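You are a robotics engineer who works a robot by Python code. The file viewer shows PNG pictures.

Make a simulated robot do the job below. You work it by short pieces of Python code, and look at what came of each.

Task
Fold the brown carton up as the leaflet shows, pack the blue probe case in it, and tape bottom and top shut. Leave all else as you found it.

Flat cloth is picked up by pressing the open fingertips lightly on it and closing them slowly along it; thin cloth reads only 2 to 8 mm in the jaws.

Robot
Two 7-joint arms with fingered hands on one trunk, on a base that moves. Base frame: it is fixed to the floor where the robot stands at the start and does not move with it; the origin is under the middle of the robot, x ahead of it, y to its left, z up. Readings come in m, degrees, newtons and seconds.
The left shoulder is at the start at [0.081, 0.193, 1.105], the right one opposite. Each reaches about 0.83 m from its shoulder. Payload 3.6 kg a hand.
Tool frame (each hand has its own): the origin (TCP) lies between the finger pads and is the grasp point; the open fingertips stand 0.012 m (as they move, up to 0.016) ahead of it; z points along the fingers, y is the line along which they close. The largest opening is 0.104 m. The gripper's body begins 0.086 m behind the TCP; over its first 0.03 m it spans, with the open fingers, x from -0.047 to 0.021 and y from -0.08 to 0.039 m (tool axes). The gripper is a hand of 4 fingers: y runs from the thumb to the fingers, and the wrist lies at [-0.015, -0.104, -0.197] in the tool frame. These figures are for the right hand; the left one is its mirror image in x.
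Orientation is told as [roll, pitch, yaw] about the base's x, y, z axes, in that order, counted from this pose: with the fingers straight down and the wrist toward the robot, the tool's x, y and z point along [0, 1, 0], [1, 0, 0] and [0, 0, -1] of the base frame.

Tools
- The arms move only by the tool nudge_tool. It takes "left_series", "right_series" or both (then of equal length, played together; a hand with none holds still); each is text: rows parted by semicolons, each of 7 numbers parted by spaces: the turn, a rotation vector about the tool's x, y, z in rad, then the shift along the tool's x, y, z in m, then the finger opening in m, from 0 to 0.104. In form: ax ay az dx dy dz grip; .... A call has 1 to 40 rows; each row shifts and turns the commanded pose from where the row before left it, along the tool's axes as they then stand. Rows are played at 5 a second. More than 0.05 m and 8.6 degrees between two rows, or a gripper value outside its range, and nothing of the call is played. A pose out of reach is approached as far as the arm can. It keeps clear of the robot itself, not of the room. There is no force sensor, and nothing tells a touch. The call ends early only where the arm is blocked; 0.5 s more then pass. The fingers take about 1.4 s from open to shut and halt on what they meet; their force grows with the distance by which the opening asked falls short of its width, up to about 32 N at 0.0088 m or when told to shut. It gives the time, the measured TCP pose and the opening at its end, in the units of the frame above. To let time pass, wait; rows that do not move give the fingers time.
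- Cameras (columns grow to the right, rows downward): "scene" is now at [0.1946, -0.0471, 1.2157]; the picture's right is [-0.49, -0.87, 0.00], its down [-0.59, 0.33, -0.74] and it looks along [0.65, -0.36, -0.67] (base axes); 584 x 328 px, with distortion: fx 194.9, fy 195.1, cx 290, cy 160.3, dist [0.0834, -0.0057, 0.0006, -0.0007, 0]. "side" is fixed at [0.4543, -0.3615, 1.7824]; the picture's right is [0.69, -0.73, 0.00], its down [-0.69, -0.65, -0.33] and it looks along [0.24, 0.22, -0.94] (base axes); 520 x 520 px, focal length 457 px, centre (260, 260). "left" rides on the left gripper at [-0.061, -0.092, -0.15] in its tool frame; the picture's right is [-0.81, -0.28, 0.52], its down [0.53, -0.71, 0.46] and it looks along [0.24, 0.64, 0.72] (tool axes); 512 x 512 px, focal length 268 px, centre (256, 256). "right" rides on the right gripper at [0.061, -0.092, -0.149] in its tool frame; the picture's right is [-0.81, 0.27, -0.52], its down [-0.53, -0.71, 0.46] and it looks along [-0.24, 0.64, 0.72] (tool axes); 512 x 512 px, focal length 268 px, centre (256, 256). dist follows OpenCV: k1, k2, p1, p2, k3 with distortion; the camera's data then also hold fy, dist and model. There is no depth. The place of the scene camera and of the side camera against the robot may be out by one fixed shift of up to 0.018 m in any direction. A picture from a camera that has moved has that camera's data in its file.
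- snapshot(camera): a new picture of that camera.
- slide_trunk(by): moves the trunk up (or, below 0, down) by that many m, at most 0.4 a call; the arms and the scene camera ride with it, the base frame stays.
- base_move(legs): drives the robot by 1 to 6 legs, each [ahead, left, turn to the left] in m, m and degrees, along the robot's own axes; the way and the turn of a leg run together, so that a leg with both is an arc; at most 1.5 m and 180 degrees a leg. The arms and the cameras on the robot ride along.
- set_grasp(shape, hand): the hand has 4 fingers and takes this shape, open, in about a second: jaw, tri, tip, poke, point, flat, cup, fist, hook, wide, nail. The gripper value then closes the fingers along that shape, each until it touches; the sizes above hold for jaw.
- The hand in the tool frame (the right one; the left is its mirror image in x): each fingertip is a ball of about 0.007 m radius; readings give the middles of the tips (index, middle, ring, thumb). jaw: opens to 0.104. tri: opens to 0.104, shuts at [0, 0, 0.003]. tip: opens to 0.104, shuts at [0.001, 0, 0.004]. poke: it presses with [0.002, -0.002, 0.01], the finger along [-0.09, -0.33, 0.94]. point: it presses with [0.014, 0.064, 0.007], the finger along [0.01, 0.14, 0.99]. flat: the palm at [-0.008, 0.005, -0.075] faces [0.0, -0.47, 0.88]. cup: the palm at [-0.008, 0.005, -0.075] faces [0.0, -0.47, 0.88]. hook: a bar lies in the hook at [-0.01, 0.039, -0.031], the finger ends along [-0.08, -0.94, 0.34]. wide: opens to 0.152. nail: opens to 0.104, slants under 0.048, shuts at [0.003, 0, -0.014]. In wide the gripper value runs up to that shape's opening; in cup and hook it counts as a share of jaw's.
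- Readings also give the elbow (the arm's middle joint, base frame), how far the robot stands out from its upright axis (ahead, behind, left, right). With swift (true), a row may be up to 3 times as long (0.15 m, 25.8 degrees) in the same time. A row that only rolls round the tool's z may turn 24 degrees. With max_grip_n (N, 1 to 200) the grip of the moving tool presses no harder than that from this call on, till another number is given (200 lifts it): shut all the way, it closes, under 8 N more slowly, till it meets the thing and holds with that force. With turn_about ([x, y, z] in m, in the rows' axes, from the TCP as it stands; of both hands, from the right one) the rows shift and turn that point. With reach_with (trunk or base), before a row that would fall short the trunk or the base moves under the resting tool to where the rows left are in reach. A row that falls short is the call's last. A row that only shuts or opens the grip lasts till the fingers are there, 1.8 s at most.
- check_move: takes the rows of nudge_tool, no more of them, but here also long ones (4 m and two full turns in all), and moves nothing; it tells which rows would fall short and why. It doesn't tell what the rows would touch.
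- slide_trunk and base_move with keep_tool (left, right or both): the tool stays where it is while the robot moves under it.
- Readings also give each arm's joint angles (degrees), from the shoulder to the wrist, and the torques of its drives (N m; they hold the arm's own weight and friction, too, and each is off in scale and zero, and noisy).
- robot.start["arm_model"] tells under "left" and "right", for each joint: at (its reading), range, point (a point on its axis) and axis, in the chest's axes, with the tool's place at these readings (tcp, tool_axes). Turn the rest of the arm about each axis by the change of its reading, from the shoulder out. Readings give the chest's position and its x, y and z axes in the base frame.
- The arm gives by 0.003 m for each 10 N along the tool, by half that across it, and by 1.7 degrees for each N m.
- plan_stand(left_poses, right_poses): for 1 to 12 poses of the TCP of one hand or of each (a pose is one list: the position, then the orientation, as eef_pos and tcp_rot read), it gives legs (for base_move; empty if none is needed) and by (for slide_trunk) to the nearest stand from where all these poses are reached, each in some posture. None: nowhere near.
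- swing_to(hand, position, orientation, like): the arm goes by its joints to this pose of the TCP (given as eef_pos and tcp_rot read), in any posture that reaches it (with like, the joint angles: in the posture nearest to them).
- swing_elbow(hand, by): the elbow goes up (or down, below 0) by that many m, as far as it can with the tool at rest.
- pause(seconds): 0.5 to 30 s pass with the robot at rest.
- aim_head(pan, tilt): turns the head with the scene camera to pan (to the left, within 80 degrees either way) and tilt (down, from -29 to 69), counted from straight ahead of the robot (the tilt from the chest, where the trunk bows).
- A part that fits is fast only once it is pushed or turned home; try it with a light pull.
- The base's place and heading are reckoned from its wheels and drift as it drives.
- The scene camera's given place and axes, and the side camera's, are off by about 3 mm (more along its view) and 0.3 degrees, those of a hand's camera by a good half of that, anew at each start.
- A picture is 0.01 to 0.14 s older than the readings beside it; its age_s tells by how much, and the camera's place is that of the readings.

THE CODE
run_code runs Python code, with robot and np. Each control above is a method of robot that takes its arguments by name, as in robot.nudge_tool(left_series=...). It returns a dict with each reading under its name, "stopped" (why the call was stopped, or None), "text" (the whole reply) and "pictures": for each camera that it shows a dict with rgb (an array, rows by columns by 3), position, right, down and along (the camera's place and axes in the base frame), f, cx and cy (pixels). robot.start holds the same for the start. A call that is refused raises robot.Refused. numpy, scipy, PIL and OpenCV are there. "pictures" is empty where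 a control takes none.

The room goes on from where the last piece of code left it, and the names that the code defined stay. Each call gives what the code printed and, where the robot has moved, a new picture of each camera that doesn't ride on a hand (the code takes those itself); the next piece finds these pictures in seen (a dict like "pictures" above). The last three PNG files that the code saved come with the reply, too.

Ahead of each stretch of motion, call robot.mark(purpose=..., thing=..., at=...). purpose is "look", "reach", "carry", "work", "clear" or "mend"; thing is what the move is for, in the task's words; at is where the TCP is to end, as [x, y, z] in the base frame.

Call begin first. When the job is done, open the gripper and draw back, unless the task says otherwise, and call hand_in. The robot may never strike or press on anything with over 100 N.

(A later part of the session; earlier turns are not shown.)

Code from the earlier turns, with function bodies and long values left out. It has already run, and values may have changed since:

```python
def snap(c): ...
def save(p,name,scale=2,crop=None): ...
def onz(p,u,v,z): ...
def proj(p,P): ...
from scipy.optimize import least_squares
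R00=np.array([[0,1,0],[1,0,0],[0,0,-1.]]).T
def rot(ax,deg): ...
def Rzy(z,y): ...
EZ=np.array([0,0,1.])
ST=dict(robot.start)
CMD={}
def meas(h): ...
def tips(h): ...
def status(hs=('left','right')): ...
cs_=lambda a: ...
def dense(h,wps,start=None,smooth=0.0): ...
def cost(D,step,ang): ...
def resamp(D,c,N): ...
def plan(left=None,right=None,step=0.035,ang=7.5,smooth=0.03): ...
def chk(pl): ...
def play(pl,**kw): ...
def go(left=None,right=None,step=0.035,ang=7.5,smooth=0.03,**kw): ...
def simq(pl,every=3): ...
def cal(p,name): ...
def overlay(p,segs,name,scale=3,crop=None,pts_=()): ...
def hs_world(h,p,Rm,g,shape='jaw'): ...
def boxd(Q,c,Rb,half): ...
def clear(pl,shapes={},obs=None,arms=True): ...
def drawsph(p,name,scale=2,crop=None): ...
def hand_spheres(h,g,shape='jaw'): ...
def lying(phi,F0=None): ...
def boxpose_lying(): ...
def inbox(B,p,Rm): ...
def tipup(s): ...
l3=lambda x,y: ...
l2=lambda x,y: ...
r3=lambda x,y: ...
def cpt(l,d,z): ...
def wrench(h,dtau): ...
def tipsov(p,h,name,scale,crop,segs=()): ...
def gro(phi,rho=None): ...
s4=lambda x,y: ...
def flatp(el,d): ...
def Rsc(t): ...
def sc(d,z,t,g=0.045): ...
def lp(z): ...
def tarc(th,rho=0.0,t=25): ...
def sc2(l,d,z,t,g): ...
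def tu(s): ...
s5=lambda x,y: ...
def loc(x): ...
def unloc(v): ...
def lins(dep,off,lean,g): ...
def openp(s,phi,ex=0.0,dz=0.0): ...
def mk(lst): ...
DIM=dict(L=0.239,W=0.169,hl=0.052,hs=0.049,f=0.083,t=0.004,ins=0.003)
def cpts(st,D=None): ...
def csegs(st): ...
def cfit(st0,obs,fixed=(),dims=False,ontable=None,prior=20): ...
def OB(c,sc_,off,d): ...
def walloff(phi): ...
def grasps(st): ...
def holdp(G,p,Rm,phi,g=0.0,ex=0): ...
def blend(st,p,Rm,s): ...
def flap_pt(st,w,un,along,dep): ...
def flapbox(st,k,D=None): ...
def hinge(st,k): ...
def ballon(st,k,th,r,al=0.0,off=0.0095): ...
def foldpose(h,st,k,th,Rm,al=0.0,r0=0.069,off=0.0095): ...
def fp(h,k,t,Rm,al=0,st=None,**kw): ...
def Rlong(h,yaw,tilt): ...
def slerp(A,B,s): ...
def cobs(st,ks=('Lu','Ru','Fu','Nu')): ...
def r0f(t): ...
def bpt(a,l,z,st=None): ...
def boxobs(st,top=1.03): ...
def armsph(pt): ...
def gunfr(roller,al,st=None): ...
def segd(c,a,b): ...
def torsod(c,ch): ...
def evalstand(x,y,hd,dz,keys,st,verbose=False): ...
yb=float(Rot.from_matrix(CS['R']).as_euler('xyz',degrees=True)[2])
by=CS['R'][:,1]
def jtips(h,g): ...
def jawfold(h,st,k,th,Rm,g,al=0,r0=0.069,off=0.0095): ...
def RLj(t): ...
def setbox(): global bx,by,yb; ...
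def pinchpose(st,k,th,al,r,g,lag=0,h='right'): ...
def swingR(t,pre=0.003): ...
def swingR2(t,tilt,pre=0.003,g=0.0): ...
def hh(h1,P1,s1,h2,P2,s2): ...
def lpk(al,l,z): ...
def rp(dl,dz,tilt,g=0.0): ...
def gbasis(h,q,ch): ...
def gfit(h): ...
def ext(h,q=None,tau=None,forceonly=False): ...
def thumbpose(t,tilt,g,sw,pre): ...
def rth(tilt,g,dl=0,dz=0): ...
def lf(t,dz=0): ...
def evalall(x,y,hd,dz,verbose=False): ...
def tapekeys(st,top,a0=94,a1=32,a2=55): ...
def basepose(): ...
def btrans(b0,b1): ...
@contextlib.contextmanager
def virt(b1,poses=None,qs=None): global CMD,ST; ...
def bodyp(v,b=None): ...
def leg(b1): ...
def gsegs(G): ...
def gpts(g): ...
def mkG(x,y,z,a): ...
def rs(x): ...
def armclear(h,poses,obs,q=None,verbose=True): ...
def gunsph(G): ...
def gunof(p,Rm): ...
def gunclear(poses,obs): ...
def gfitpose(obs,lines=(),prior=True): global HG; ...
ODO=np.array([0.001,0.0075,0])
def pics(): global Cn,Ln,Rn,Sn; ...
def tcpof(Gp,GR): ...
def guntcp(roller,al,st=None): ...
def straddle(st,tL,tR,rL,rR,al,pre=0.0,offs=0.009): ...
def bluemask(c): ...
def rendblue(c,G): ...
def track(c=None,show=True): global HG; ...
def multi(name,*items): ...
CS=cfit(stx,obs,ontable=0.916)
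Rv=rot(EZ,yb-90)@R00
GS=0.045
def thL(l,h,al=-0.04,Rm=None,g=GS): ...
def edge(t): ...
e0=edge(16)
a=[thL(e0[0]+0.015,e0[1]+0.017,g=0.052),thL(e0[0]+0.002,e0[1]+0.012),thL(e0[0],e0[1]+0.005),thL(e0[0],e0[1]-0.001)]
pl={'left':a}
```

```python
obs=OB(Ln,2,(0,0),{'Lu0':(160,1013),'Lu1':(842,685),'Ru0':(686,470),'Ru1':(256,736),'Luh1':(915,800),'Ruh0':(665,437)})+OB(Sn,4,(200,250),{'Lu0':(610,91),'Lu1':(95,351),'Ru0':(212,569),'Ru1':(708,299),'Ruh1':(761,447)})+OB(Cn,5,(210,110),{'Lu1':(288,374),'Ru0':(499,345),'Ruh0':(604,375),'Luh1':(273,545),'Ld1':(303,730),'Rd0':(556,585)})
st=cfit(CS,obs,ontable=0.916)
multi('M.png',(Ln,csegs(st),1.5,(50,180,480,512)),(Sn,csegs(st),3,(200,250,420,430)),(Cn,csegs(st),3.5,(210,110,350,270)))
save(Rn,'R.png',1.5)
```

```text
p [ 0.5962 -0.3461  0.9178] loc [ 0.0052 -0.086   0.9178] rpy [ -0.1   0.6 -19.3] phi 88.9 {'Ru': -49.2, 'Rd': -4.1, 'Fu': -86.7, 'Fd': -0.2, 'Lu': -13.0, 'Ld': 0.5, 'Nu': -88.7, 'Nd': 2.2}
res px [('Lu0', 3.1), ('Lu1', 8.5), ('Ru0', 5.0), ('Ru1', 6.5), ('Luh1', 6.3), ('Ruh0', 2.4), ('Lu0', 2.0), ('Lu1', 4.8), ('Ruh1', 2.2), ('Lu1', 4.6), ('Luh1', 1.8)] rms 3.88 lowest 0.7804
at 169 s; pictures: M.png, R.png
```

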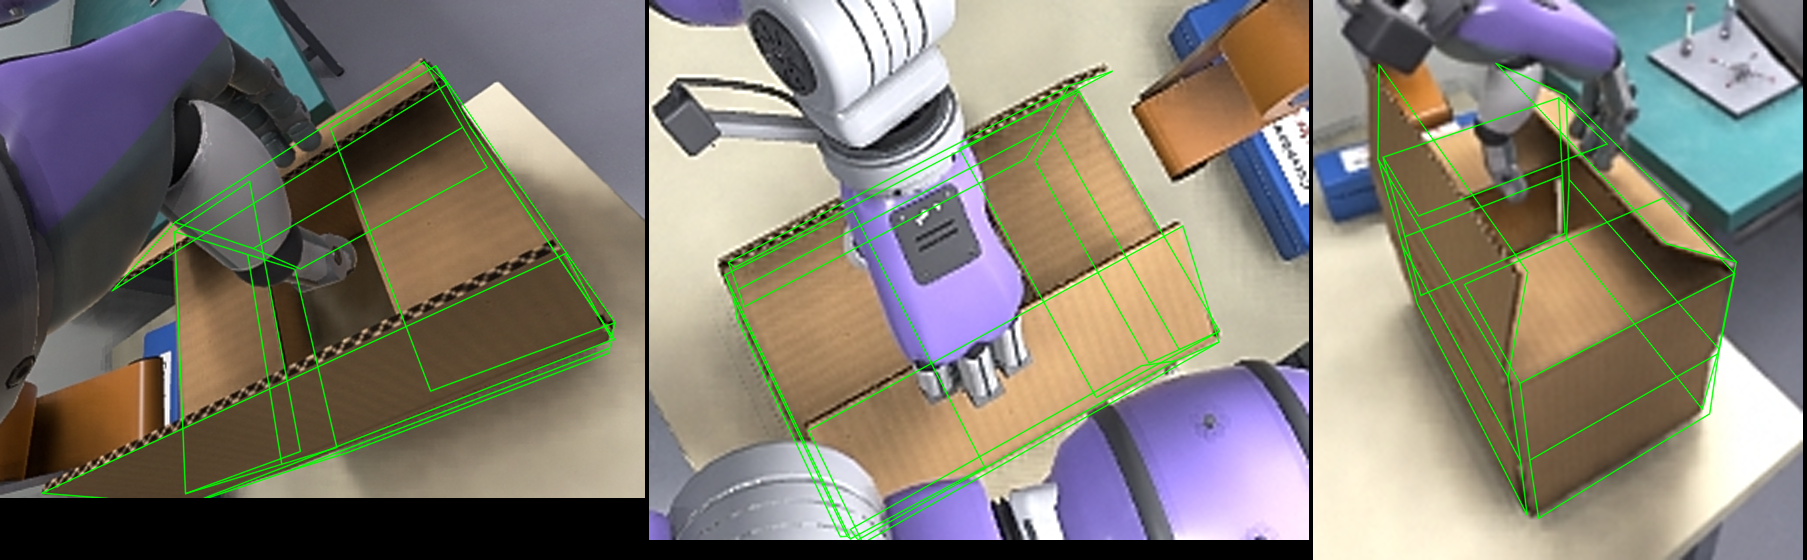

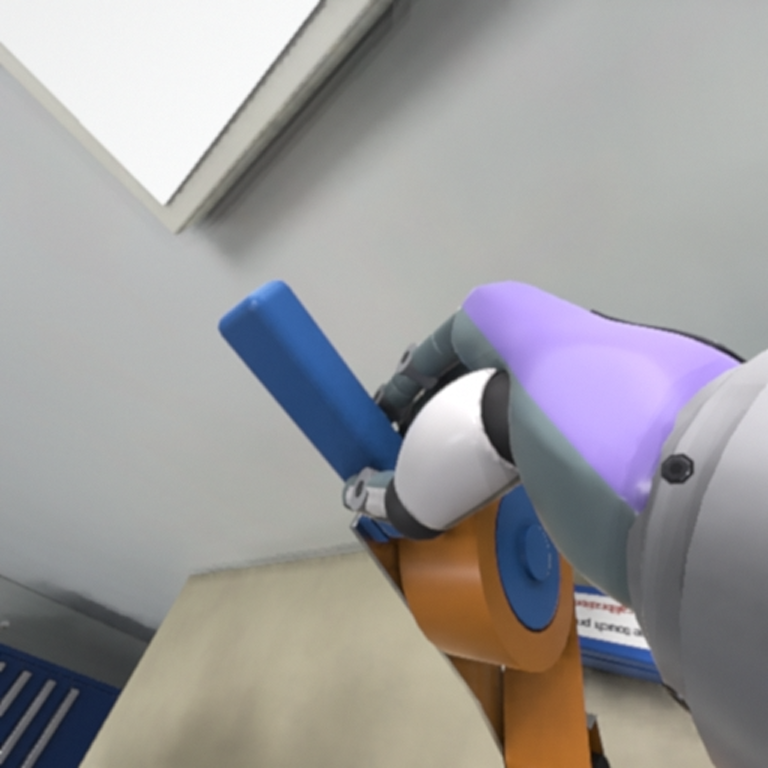

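```python
from collections import defaultdict
dd=defaultdict(list)
for c,k,u,v in obs: dd[k].append((c,u,v))
q=cpts(st)
def tri2(L):
    A=np.zeros((3,3));b=np.zeros(3)
    x0=np.array([0.6,-0.35,1.0])
    so=least_squares(lambda x:np.concatenate([(proj(c,x)[0]-[u,v])*((x-c['position'])@c['along']/c['f']) for c,u,v in L]),x0)
    return so.x,np.abs(so.fun).max()
for k,L in dd.items():
    if len(L)>1:
        x,e=tri2(L);print(k,len(L),((x-st['p'])@st['R']).round(4),'model',((q[k]-st['p'])@st['R']).round(4),'err %.4f'%e)
st2=cfit(CS,obs,ontable=0.916,dims=True)
```

```text
Lu0 2 [0.1157 0.0681 0.134 ] model [0.1184 0.0674 0.1338] err 0.0020
Lu1 3 [-0.1166  0.07    0.1469] model [-0.1151  0.0674  0.1338] err 0.0045
Ru0 3 [-0.1168 -0.0216  0.1092] model [-0.1184 -0.0225  0.1067] err 0.0019
Ru1 2 [ 0.112  -0.0238  0.107 ] model [ 0.1151 -0.0225  0.1067] err 0.0032
Luh1 2 [-0.1159  0.0858  0.0481] model [-0.1151  0.0865  0.0515] err 0.0033
Ruh0 2 [-0.1198 -0.0857  0.0537] model [-0.1184 -0.0865  0.0515] err 0.0010
p [ 0.5954 -0.346   0.9175] loc [ 0.0044 -0.086   0.9175] rpy [ -0.    0.3 -19.5] phi 89.1 {'Ru': -49.0, 'Rd': -2.9, 'Fu': -86.7, 'Fd': -0.2, 'Lu': -12.5, 'Ld': 0.1, 'Nu': -88.7, 'Nd': 2.2}
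res px [('Lu0', 3.2), ('Lu1', 9.6), ('Ru0', 4.3), ('Ru1', 5.1), ('Luh1', 6.6), ('Ruh0', 2.7), ('Lu1', 4.5), ('Ruh1', 3.2), ('Lu1', 4.2), ('Luh1', 1.9)] rms 3.87 lowest 0.779
{'L': np.float64(0.23658782850823248), 'W': np.float64(0.16889401894135628), 'hl': np.float64(0.052703803243936045), 'hs': np.float64(0.0474), 'f': np.float64(0.08505965857744593), 't': 0.004, 'ins': 0.003}
at 169 s; pictures: none, as the robot has not moved
```

```python
multi('M.png',(Ln,[],5,(370,300,490,430)),(Sn,[],10,(205,310,265,375)),(Cn,[],9,(245,165,305,240)))
multi('M2.png',(Ln,[],5,(50,430,190,512)),(Sn,[],10,(320,255,380,300)),(Cn,[],9,(215,115,275,165)))
```

```text
at 169 s; pictures: M.png, M2.png
```

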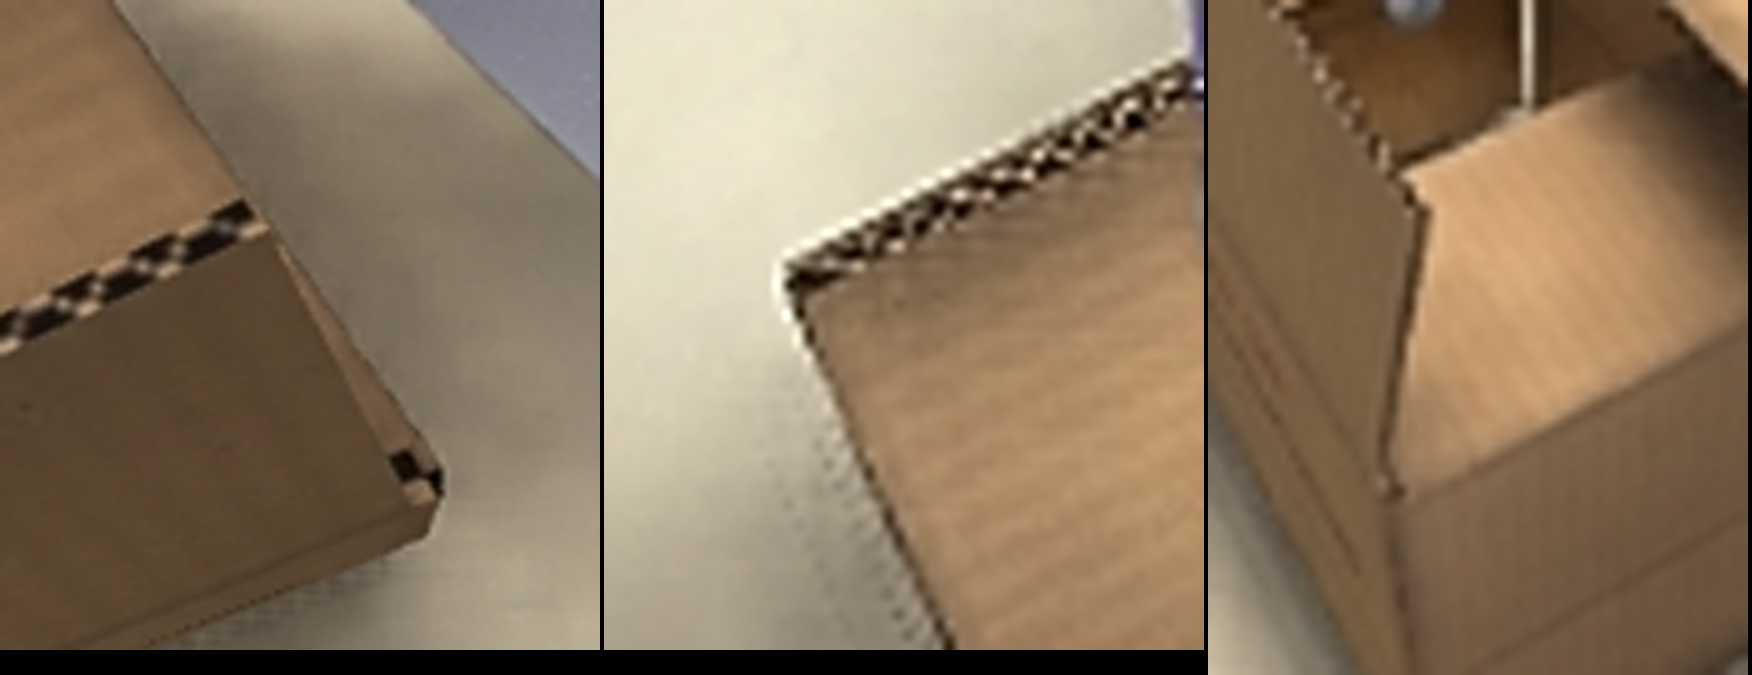

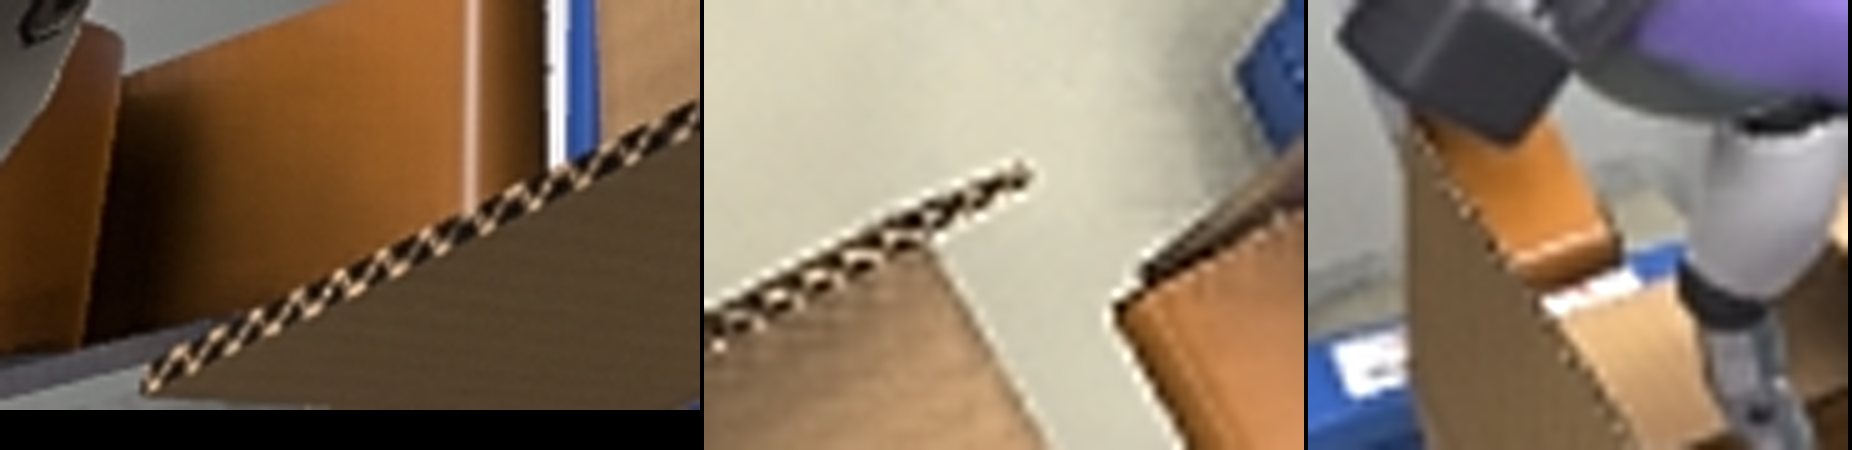

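```python
obs=OB(Ln,1,(0,0),{'Lu0':(79.2,508.6),'Lu1':(424.4,346),'Ru0':(341,232),'Ru1':(127,366.5),'Luh1':(454,402),'Ruh0':(332.5,218.5)})+OB(Sn,1,(0,0),{'Lu0':(352.1,271),'Lu1':(222.9,336.5)})+OB(Sn,4,(200,250),{'Ru0':(212,569),'Ru1':(708,299),'Ruh1':(761,447)})+OB(Cn,5,(210,110),{'Lu1':(287,389),'Ru0':(499,345),'Ruh0':(604,375),'Luh1':(273,545),'Ld1':(303,730),'Rd0':(556,585)})
st=cfit(CS,obs,ontable=0.916)
dd=defaultdict(list)
for c,k,u,v in obs: dd[k].append((c,u,v))
q=cpts(st)
for k,L in dd.items():
    if len(L)>1:
        x,e=tri2(L);print(k,len(L),((x-st['p'])@st['R']).round(4),'model',((q[k]-st['p'])@st['R']).round(4),'err %.4f'%e)
```

```text
p [ 0.5965 -0.3464  0.9171] loc [ 0.0056 -0.0863  0.9171] rpy [ -0.1   0.4 -19.1] phi 88.5 {'Ru': -48.3, 'Rd': -4.2, 'Fu': -86.7, 'Fd': -0.2, 'Lu': -11.6, 'Ld': 0.7, 'Nu': -88.7, 'Nd': 2.2}
res px [('Lu0', 5.2), ('Lu1', 8.1), ('Ru0', 6.8), ('Ru1', 6.6), ('Luh1', 4.4), ('Ruh0', 2.7), ('Lu0', 2.2), ('Lu1', 5.6), ('Ru0', 1.9), ('Ruh1', 2.1), ('Lu1', 3.0), ('Ru0', 1.7), ('Luh1', 1.9)] rms 4.0 lowest 0.78
Lu0 2 [0.1163 0.0695 0.1345] model [0.1189 0.0694 0.1343] err 0.0033
Lu1 3 [-0.1171  0.072   0.1427] model [-0.1146  0.0694  0.1343] err 0.0053
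Ru0 3 [-0.1172 -0.0214  0.1118] model [-0.1189 -0.0234  0.1077] err 0.0028
Ru1 2 [ 0.1108 -0.0243  0.1093] model [ 0.1146 -0.0234  0.1077] err 0.0036
Luh1 2 [-0.114   0.0861  0.0459] model [-0.1146  0.0865  0.0515] err 0.0028
Ruh0 2 [-0.1203 -0.0852  0.0547] model [-0.1189 -0.0865  0.0515] err 0.0010
at 169 s; pictures: none, as the robot has not moved
```

```python
print(ODO)
G=track()
T=np.array(tips('left'));print(T, ((T-st['p'])@st['R']).round(4))
def cross(p,s=0.004):return [(p-s*e,p+s*e) for e in np.eye(3)]
sg=sum([cross(t) for t in T],[])+gsegs(G)+cross(np.array(Ln['position']))
tc=onz(Sn,429/2,811/2,0.7795) if False else None
multi('M.png',(Ln,sg,2,(0,220,330,512)),(Sn,sg,4,(190,200,450,400)))
print(onz(Ln,765/2,470/2,0.7795),onz(Cn,707/2,465/2,0.7795))
print(((np.array(Ln['position'])-st['p'])@st['R']),((np.array(Sn['position'])-st['p'])@st['R']),((np.array(Cn['position'])-st['p'])@st['R']))
```

```text
[0.001  0.0075 0.    ]
in hand [ 0.3 17.3 12. ] tcp [ 0.2055  0.0324 -0.0029] res 13.7 | roller al 0.1627 l 0.0397 z 0.9594 alpha 100.0 axis yaw -1.9 roll 0.3
[[ 0.5438 -0.3551  1.0378]
 [ 0.5599 -0.361   1.038 ]
 [ 0.5758 -0.3676  1.0409]
 [ 0.5688 -0.3003  1.0392]] [[-0.0479 -0.0258  0.1203]
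 [-0.0307 -0.0261  0.1206]
 [-0.0136 -0.0271  0.1236]
 [-0.0423  0.0342  0.1219]]
[ 0.3722 -0.4378  0.7795] [ 0.3743 -0.4305  0.7795]
[-0.1064  0.0934  0.2729] [-0.1311 -0.0617  0.8578] [-0.3307  0.1612  0.4125]
at 169 s; pictures: M.png
```

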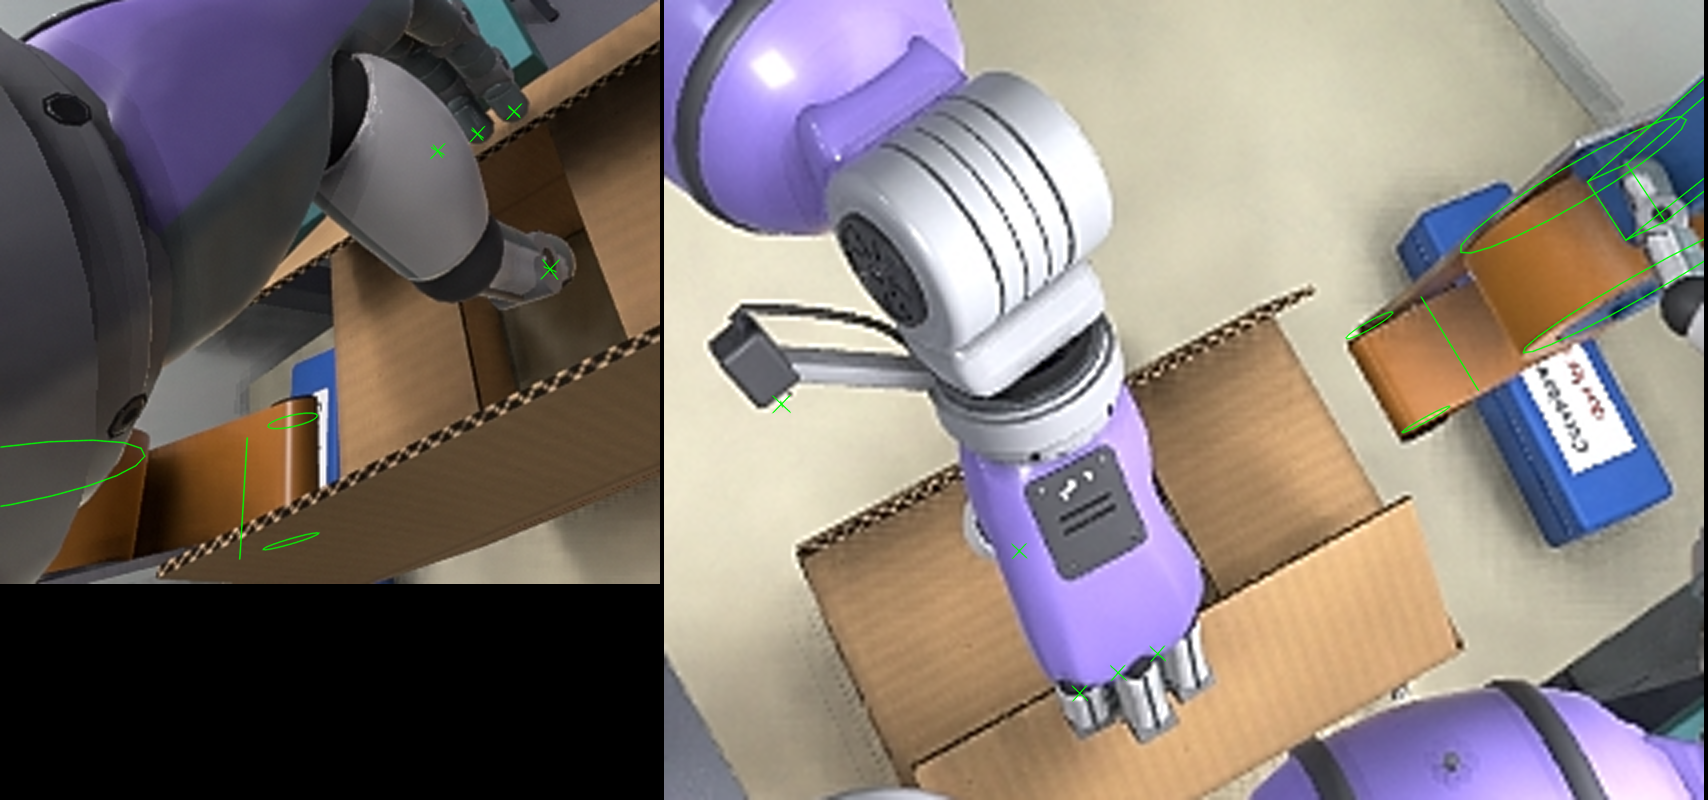

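```python
oL=[o for o in obs if o[0] is Ln]
stL=cfit(st,oL,ontable=0.9165,fixed=('phi',))
for k,uv in (('Lu0',(79.2,508.6)),('Lu1',(424.4,346))):
    print(k,[((onz(Ln,*uv,z)-st['p'])@st['R']).round(4) for z in (1.048,1.052,1.056)])
c,r=hs_world('left',np.zeros(3),np.eye(3),0.004,'jaw');print(np.c_[c,r].round(3))
```

```text
p [ 0.5948 -0.3493  0.916 ] loc [ 0.0041 -0.0893  0.916 ] rpy [ -0.1   0.5 -19.3] phi 88.5 {'Ru': -47.6, 'Rd': -4.2, 'Fu': -86.7, 'Fd': -0.2, 'Lu': -11.0, 'Ld': 0.7, 'Nu': -88.7, 'Nd': 2.2}
res px [('Lu1', 2.7), ('Ru0', 5.0), ('Ru1', 2.1), ('Luh1', 1.9)] rms 2.69 lowest 0.7787
Lu0 [array([0.1202, 0.0674, 0.132 ]), array([0.1139, 0.0681, 0.1359]), array([0.1075, 0.0688, 0.1399])]
Lu1 [array([-0.1152,  0.0656,  0.1302]), array([-0.115 ,  0.0664,  0.1342]), array([-0.1147,  0.0672,  0.1382])]
[[-0.006  0.01   0.004  0.007]
 [-0.006  0.021 -0.015  0.009]
 [-0.006  0.033 -0.034  0.01 ]
 [-0.006  0.03  -0.053  0.01 ]
 [-0.006  0.026 -0.072  0.013]
 [ 0.011  0.01   0.004  0.007]
 [ 0.011  0.021 -0.015  0.009]
 [ 0.011  0.033 -0.034  0.01 ]
 [ 0.011  0.03  -0.053  0.01 ]
 [ 0.011  0.026 -0.072  0.013]
 [ 0.028  0.01   0.     0.007]
 [ 0.028  0.021 -0.018  0.009]
 [ 0.028  0.033 -0.036  0.01 ]
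 [ 0.028  0.03  -0.054  0.01 ]
 [ 0.028  0.026 -0.072  0.013]
 [ 0.    -0.01   0.003  0.007]
 [ 0.    -0.02  -0.016  0.009]
 [ 0.    -0.031 -0.036  0.013]
 [ 0.    -0.028 -0.075  0.021]
 [ 0.024  0.012 -0.09   0.023]
 [ 0.024 -0.012 -0.105  0.024]
 [ 0.     0.012 -0.09   0.023]
 [ 0.    -0.012 -0.105  0.024]
 [ 0.015 -0.035 -0.115  0.033]
 [ 0.015 -0.062 -0.143  0.043]
 [ 0.015 -0.104 -0.197  0.05 ]
 [-0.063 -0.097 -0.155  0.019]
 [-0.03  -0.085 -0.152  0.014]]
at 169 s; pictures: none, as the robot has not moved
```

```python
CS=dict(stL);CS['R']=rot(EZ,-19.25);CS['p']=np.array([0.5952,-0.3487,0.9165]);CS['b']=dict(stL['b']);setbox()
def thumbpose(th,tau,g,r,al=-0.04,dn=0.0,st=None,k='Lu',h='left'):
    st=st or CS;c0,d,up,n=hinge(st,k);c2,s2=cs_(tau);u2=c2*up-s2*n;m2=c2*n+s2*up;Rm=Rzy(-u2,-m2)
    A=ballon(st,k,th,r,0,0.0092);A=A+st['R'][:,0]*(al-(A-st['p'])@st['R'][:,0])
    return A-Rm@[0,-(max(g,0.0035)/2+0.0075),0.003]-dn*EZ,Rm,g
def lh(P,st=None):
    st=st or CS;x=(np.array(P)-st['p'])@st['R'];x[...,2]-=0.0515;return x
def stb(**b):
    s=dict(CS);s['b']=dict(CS['b'],**b);return s
r0=0.075
keysT=[(43,38,0.0),(43,31,0.010),(43,20,0.020),(43,8,0.029),(43,-3,0.037),(43.5,-11,0.045),(45,-14,0.053),(48,-12,0.057)]
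for th,tau,g in keysT:
    r=r0-0.007*np.radians(th-tau);p,Rm,g=thumbpose(th,tau,g,r)
    c,rr=hs_world('left',p,Rm,max(g,0.004));s=stb(Lu=-th)
    dL=boxd(c[:15],*flapbox(s,'Lu'))-rr[:15];dR=boxd(c,*flapbox(s,'Ru'))-rr
    print(th,tau,g,'thumb',lh(c[15]).round(3),'finger',lh(c[5]).round(3),'dL %.4f (%d) dR %.4f (%d)'%(dL.min(),dL.argmin(),dR.min(),dR.argmin()))
p0,R0_,g0=CMD['left']
pA=thumbpose(11,11,0.0,r0);Rp=pA[1];pp=pA[0]
W1=[(p0+[0,0,0.028]+0.008*by,None,0.04),(pp+0.028*EZ-0.012*by,Rp,0.036),(pp+0.018*EZ-0.003*by,Rp,0.036),(pp,Rp,0.03)]
plA=plan(left=W1,step=0.022,smooth=0.008)
for p,Rm,g in plA['left']:
    c,rr=hs_world('left',p,Rm,g);dL=boxd(c,*flapbox(CS,'Lu'))-rr;print(lh(p).round(3),g,'%.4f'%dL.min(),dL.argmin())
Wall=W1+[pA]+[thumbpose(t,t-(t-11)*5/32,0,r0,dn=0.003) for t in(11,20,30,43)]+[thumbpose(th,tau,g,r0-0.007*np.radians(th-tau),dn=0.003) for th,tau,g in keysT[1:]]
pl=plan(left=Wall,smooth=0);chk(pl);clear(pl);simq(pl,2)
```

```text
43 38 0.0 thumb [-0.04   0.041  0.061] finger [-0.029  0.026  0.048] dL 0.0017 (10) dR 0.0004 (2)
43 31 0.01 thumb [-0.04   0.041  0.06 ] finger [-0.029  0.02   0.046] dL 0.0071 (10) dR 0.0016 (2)
43 20 0.02 thumb [-0.04   0.042  0.059] finger [-0.029  0.009  0.046] dL 0.0150 (10) dR 0.0076 (7)
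43 8 0.029 thumb [-0.04   0.043  0.058] finger [-0.029 -0.     0.051] dL 0.0219 (10) dR 0.0086 (6)
43 -3 0.037 thumb [-0.04   0.044  0.057] finger [-0.029 -0.008  0.059] dL 0.0283 (10) dR 0.0080 (5)
43.5 -11 0.045 thumb [-0.04   0.044  0.056] finger [-0.029 -0.015  0.066] dL 0.0353 (5) dR 0.0060 (0)
45 -14 0.053 thumb [-0.04   0.043  0.054] finger [-0.029 -0.023  0.07 ] dL 0.0429 (5) dR 0.0047 (5)
48 -12 0.057 thumb [-0.04   0.04   0.052] finger [-0.029 -0.03   0.066] dL 0.0468 (0) dR 0.0021 (5)
[-0.04   0.011  0.092] 0.04152454471302512 0.0225 15
[-0.04   0.027  0.102] 0.038797982232257236 0.0158 15
[-0.04   0.047  0.104] 0.036956186204377475 0.0140 15
[-0.04   0.064  0.096] 0.036 0.0158 15
[-0.04   0.07   0.077] 0.03 0.0114 15
check 16 rows: every row is in reach
left fingertips at the last pose, as now bent (base frame): [[0.543, -0.356, 1.03], [0.559, -0.361, 1.03], [0.575, -0.367, 1.033], [0.568, -0.302, 1.019]]
  clear ('l', 'r') 0.013 row 8 sphere (24, 30)
left 0 [ 0.564 -0.319  1.069] e 0.000 m 24 [100.   1. -66.  80.  81. -76. -13.] el [0.61 0.05 1.18] wr [ 0.61 -0.23  1.27]
left 2 [ 0.58  -0.271  1.054] e 0.000 m 28 [106.   5. -74.  82.  87. -79. -12.] el [0.62 0.07 1.2 ] wr [ 0.62 -0.22  1.27]
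left 4 [ 0.58  -0.271  1.041] e 0.000 m 29 [106.   6. -78.  82.  88. -76. -13.] el [0.62 0.07 1.21] wr [ 0.61 -0.22  1.26]
left 6 [ 0.573 -0.292  1.034] e 0.000 m 14 [113.  -9. -86.  64.  92. -83. -15.] el [ 0.58 -0.    1.24] wr [ 0.59 -0.29  1.26]
left 8 [ 0.567 -0.307  1.022] e 0.000 m 2 [114. -21. -90.  46.  92. -89. -20.] el [ 0.54 -0.05  1.24] wr [ 0.57 -0.34  1.24]
left 10 [ 0.566 -0.312  1.021] e 0.000 m 14 [112.  -9. -87.  64.  92. -77. -15.] el [ 0.58 -0.    1.23] wr [ 0.59 -0.29  1.24]
left 12 [ 0.564 -0.316  1.024] e 0.000 m 24 [105.   1. -81.  77.  88. -67. -14.] el [0.61 0.05 1.2 ] wr [ 0.61 -0.24  1.23]
left 14 [ 0.563 -0.32   1.029] e 0.000 m 32 [ 98.   9. -75.  85.  86. -57. -16.] el [0.62 0.09 1.16] wr [ 0.62 -0.2   1.21]
left 15 [ 0.559 -0.33   1.028] e 0.000 m 31 [ 95.   8. -73.  85.  85. -55. -18.] el [0.62 0.08 1.15] wr [ 0.62 -0.2   1.2 ]
at 169 s; pictures: scene, side
```

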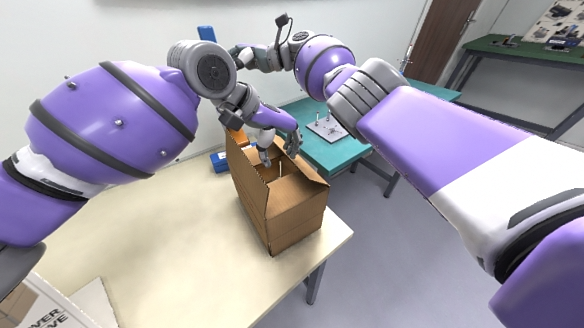

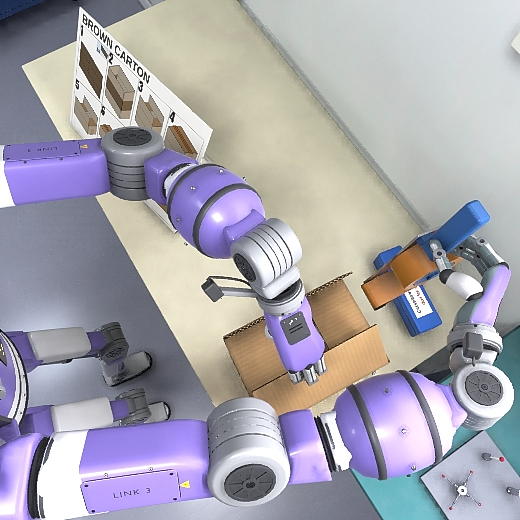

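```python
robot.mark(purpose='reach',thing='left long bottom flap of the carton',at=[float(v) for v in pp])
plA=plan(left=W1,step=0.02,smooth=0.008)
r=play(plA)
Ln=snap('left');status(('left',));print(ext('left',forceonly=True))
overlay(Ln,csegs(CS),'L.png',1.6)
```

```text
left pos [ 0.5785 -0.2688  1.0444] rpy [   0.3   11.  -109.1] err mm [-1.9  1.1 -0.2] deg [-0.1 -0.3  0.1] gap 0.0292
   q [98.8, 3.8, -66.3, 83.3, 78.5, -85.0, -12.7] tau [14.9, -1.36, 5.47, 3.22, 0.3, 0.42, 0.05]
t 170.4 base [0.2052, 0.0243, -22.0] chest [0.2413, 0.0117, 1.2367] [0.8572, -0.348, -0.3796]
[0.64 0.94 1.07]
at 170 s; pictures: scene, side, L.png
```

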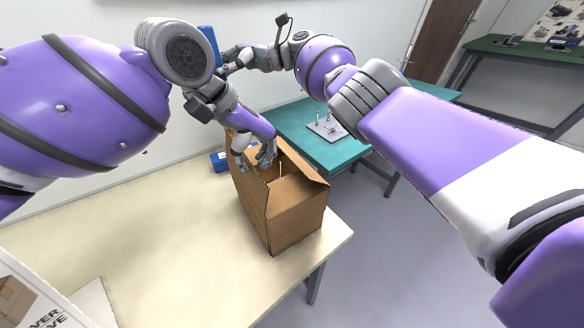

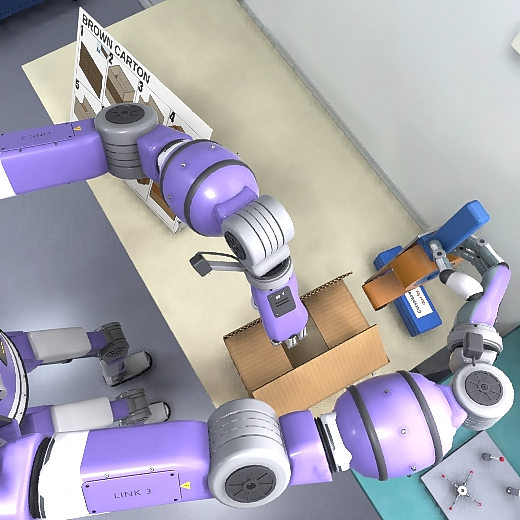

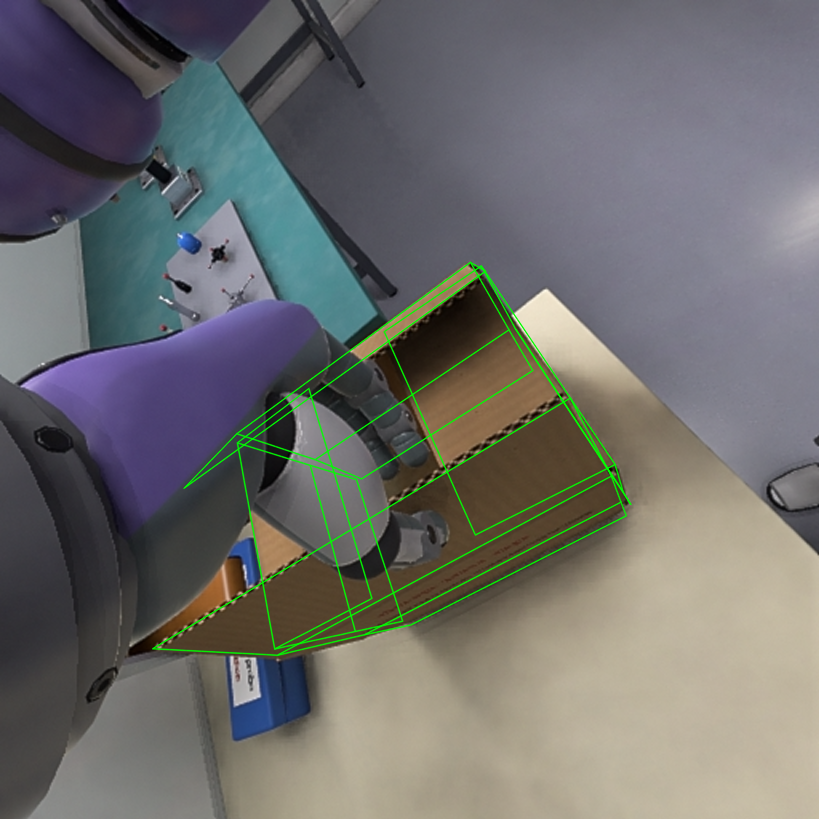

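```python
Wsw=[thumbpose(11,11,0,r0,dn=0.002),thumbpose(15,14.5,0,r0,dn=0.0035),thumbpose(21,19,0,r0,dn=0.0035),thumbpose(27.5,24,0,r0,dn=0.0035),thumbpose(34,28,0,r0,dn=0.0035)]
robot.mark(purpose='work',thing='left long bottom flap of the carton',at=[float(v) for v in Wsw[-1][0]])
r=play({'left':[(CMD['left'][0],CMD['left'][1],0.0)]});print(ST['left_gap'] if 'left_gap' in ST else '',ext('left',forceonly=True))
status(('left',))
r=play({'left':Wsw})
pics();status(('left',));print(ext('left',forceonly=True))
s=stb(Lu=-34)
multi('M.png',(Ln,csegs(s),1.4,(0,100,512,512)),(Sn,csegs(s),3,(200,250,420,430)))
```

```text
[ 0.26  0.42 -0.28]
left pos [ 0.5788 -0.269   1.0441] rpy [   0.1   11.  -109.2] err mm [-1.6  0.9 -0.5] deg [-0.  -0.1  0. ] gap 0.0013
   q [98.7, 3.7, -66.2, 83.2, 78.6, -84.9, -12.9] tau [15.51, -0.55, 5.77, 3.48, 0.28, 0.41, 0.04]
t 171.9 base [0.2052, 0.0243, -22.0] chest [0.2414, 0.0119, 1.2367] [0.8572, -0.348, -0.3797]
left pos [ 0.5707 -0.2986  1.0334] rpy [  -0.3   27.9 -109.5] err mm [-0.1 -1.4  3.3] deg [-0.   0.3 -0.1] gap 0.0001
   q [109.0, -12.4, -79.3, 59.5, 84.3, -89.6, -16.1] tau [12.85, -0.83, 2.53, 2.91, 0.35, 0.2, 0.13]
t 173.4 base [0.2052, 0.0243, -22.0] chest [0.2415, 0.0117, 1.2372] [0.8581, -0.3485, -0.3772]
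[1.73 0.55 8.4 ]
at 173 s; pictures: scene, side, M.png
```

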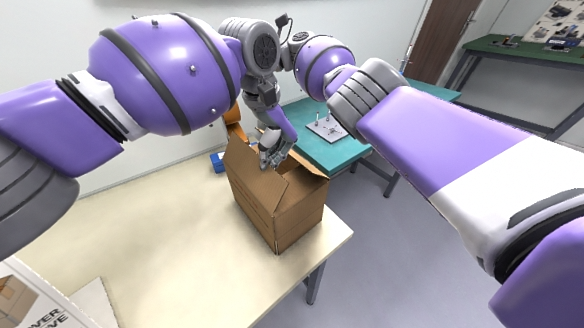

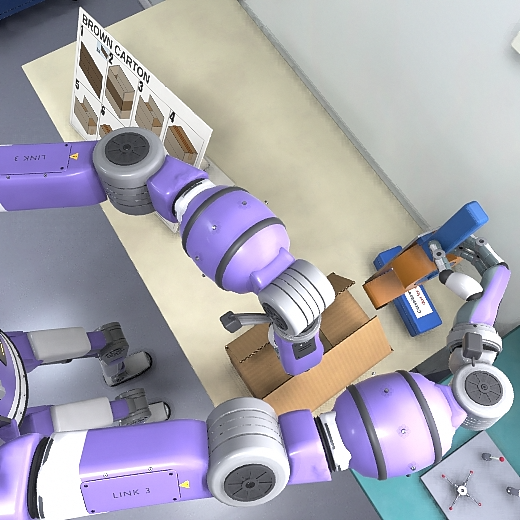

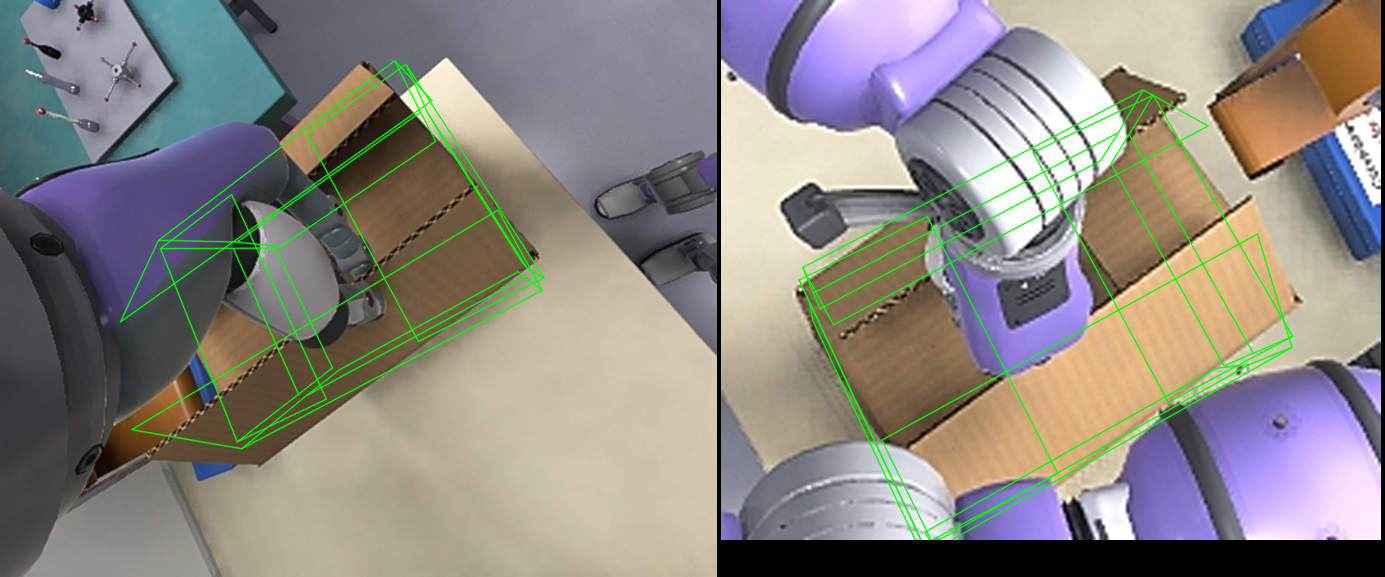

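```python
save(Ln,'L.png',2.5,(40,120,420,470));save(Sn,'S.png',5,(210,255,410,415));save(Cn,'C.png',6,(210,120,360,265))
```

```text
at 173 s; pictures: L.png, S.png, C.png
```

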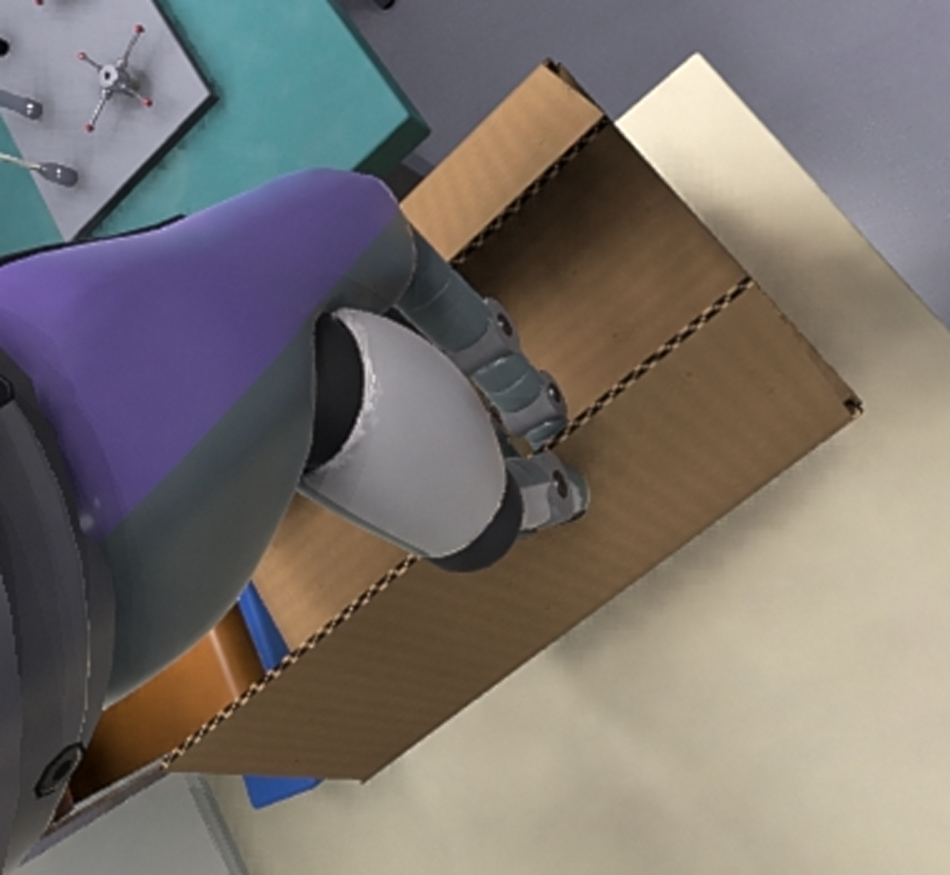

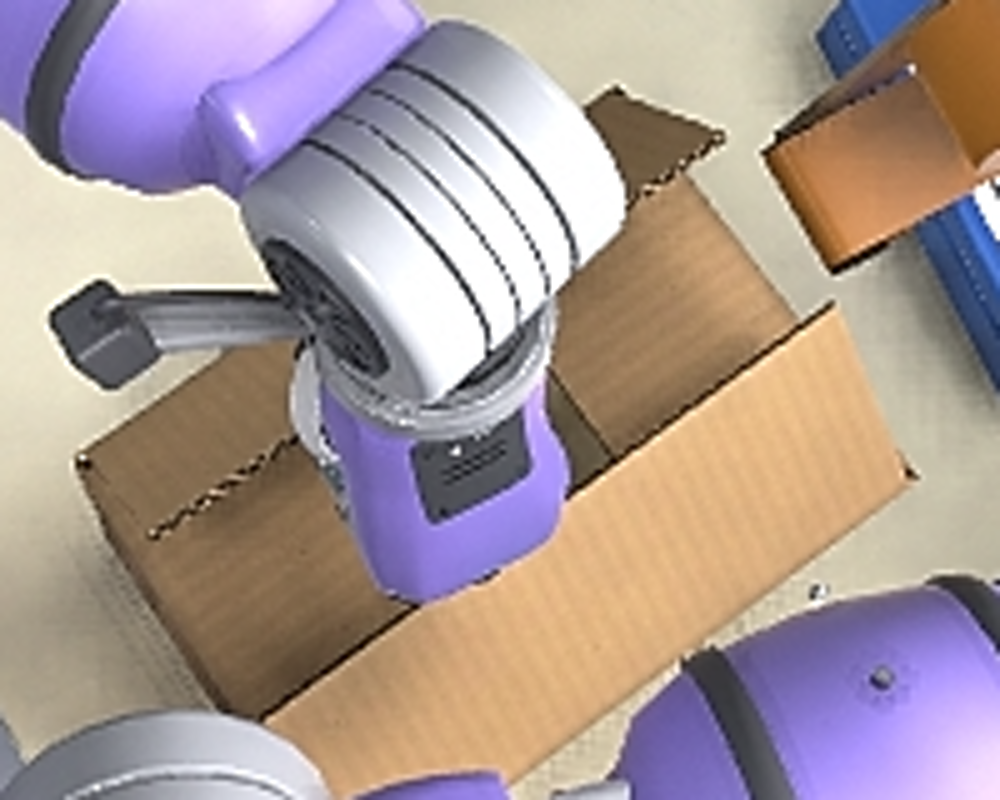

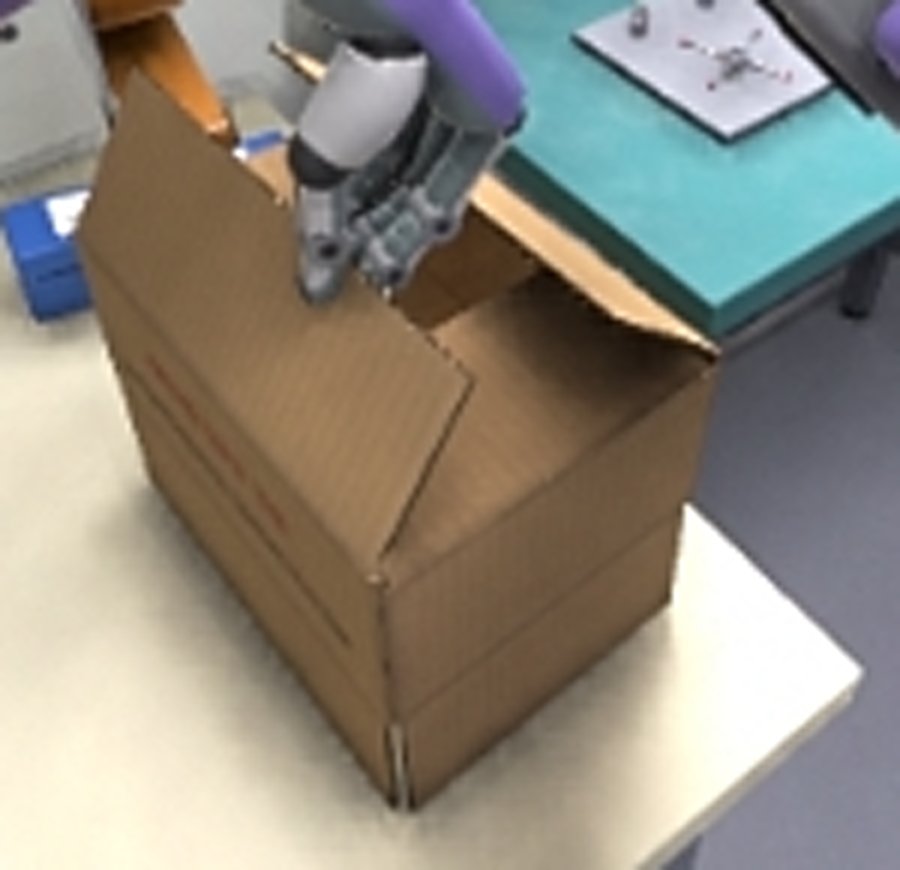

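```python
oL=OB(Ln,2.5,(40,120),{'Lu0':(168,772),'Lu1':(755,284),'Luh0':(362,781),'Luh1':(853,416),'Ru0':(601,113),'Ruh0':(546,64)})
oS=OB(Sn,5,(210,255),{'Lu0':(720,133),'Lu1':(150,535),'Luh0':(616,90),'Luh1':(84,456),'Ru1':(832,304),'Ruh1':(910,478)})
oC=OB(Cn,6,(210,120),{'Lu0':(135,66),'Lu1':(467,380),'Luh1':(372,574),'Luh0':(76,232),'Ru0':(612,315),'Ruh0':(716,350),'Ld1':(392,806),'Ld0':(150,478),'Nd0':(412,808),'Nd1':(668,603)})
s=stb(Lu=-34)
st=cfit(s,oL+oS+oC,ontable=0.916)
stL=cfit(st,oL,ontable=0.9165)
st_=cfit(st,oS+oC,ontable=0.9165)
print(lh(tips('left'),st).round(4))
```

```text
p [ 0.6031 -0.3473  0.9158] loc [ 0.0122 -0.0865  0.9158] rpy [  0.    0.1 -11.7] phi 89.0 {'Ru': -45.3, 'Rd': -4.2, 'Fu': -86.7, 'Fd': -0.2, 'Lu': -32.3, 'Ld': 1.5, 'Nu': -88.7, 'Nd': -0.3}
res px [('Lu0', 6.2), ('Lu1', 4.9), ('Luh0', 3.6), ('Luh1', 5.5), ('Ru0', 2.6), ('Ruh0', 2.5), ('Lu0', 1.7), ('Ru1', 2.2), ('Lu1', 1.9), ('Ru0', 2.7)] rms 2.59 lowest 0.7797
p [ 0.6015 -0.3498  0.9147] loc [ 0.0109 -0.0891  0.9147] rpy [  0.    0.1 -11.5] phi 89.3 {'Ru': -46.0, 'Rd': -4.2, 'Fu': -86.7, 'Fd': -0.2, 'Lu': -32.2, 'Ld': 1.5, 'Nu': -88.7, 'Nd': -0.3}
res px [('Lu0', 3.4)] rms 1.67 lowest 0.7786
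p [ 0.6032 -0.3462  0.9169] loc [ 0.0122 -0.0854  0.9169] rpy [  0.    0.1 -12. ] phi 89.1 {'Ru': -47.1, 'Rd': -4.2, 'Fu': -86.7, 'Fd': -0.2, 'Lu': -31.4, 'Ld': 0.9, 'Nu': -88.7, 'Nd': -0.2}
res px [('Lu0', 2.0), ('Ru0', 2.1)] rms 1.04 lowest 0.7809
[[-0.0478  0.0404  0.0606]
 [-0.0301  0.0376  0.0631]
 [-0.0141  0.0361  0.0654]
 [-0.0418  0.0492  0.0681]]
at 173 s; pictures: none, as the robot has not moved
```

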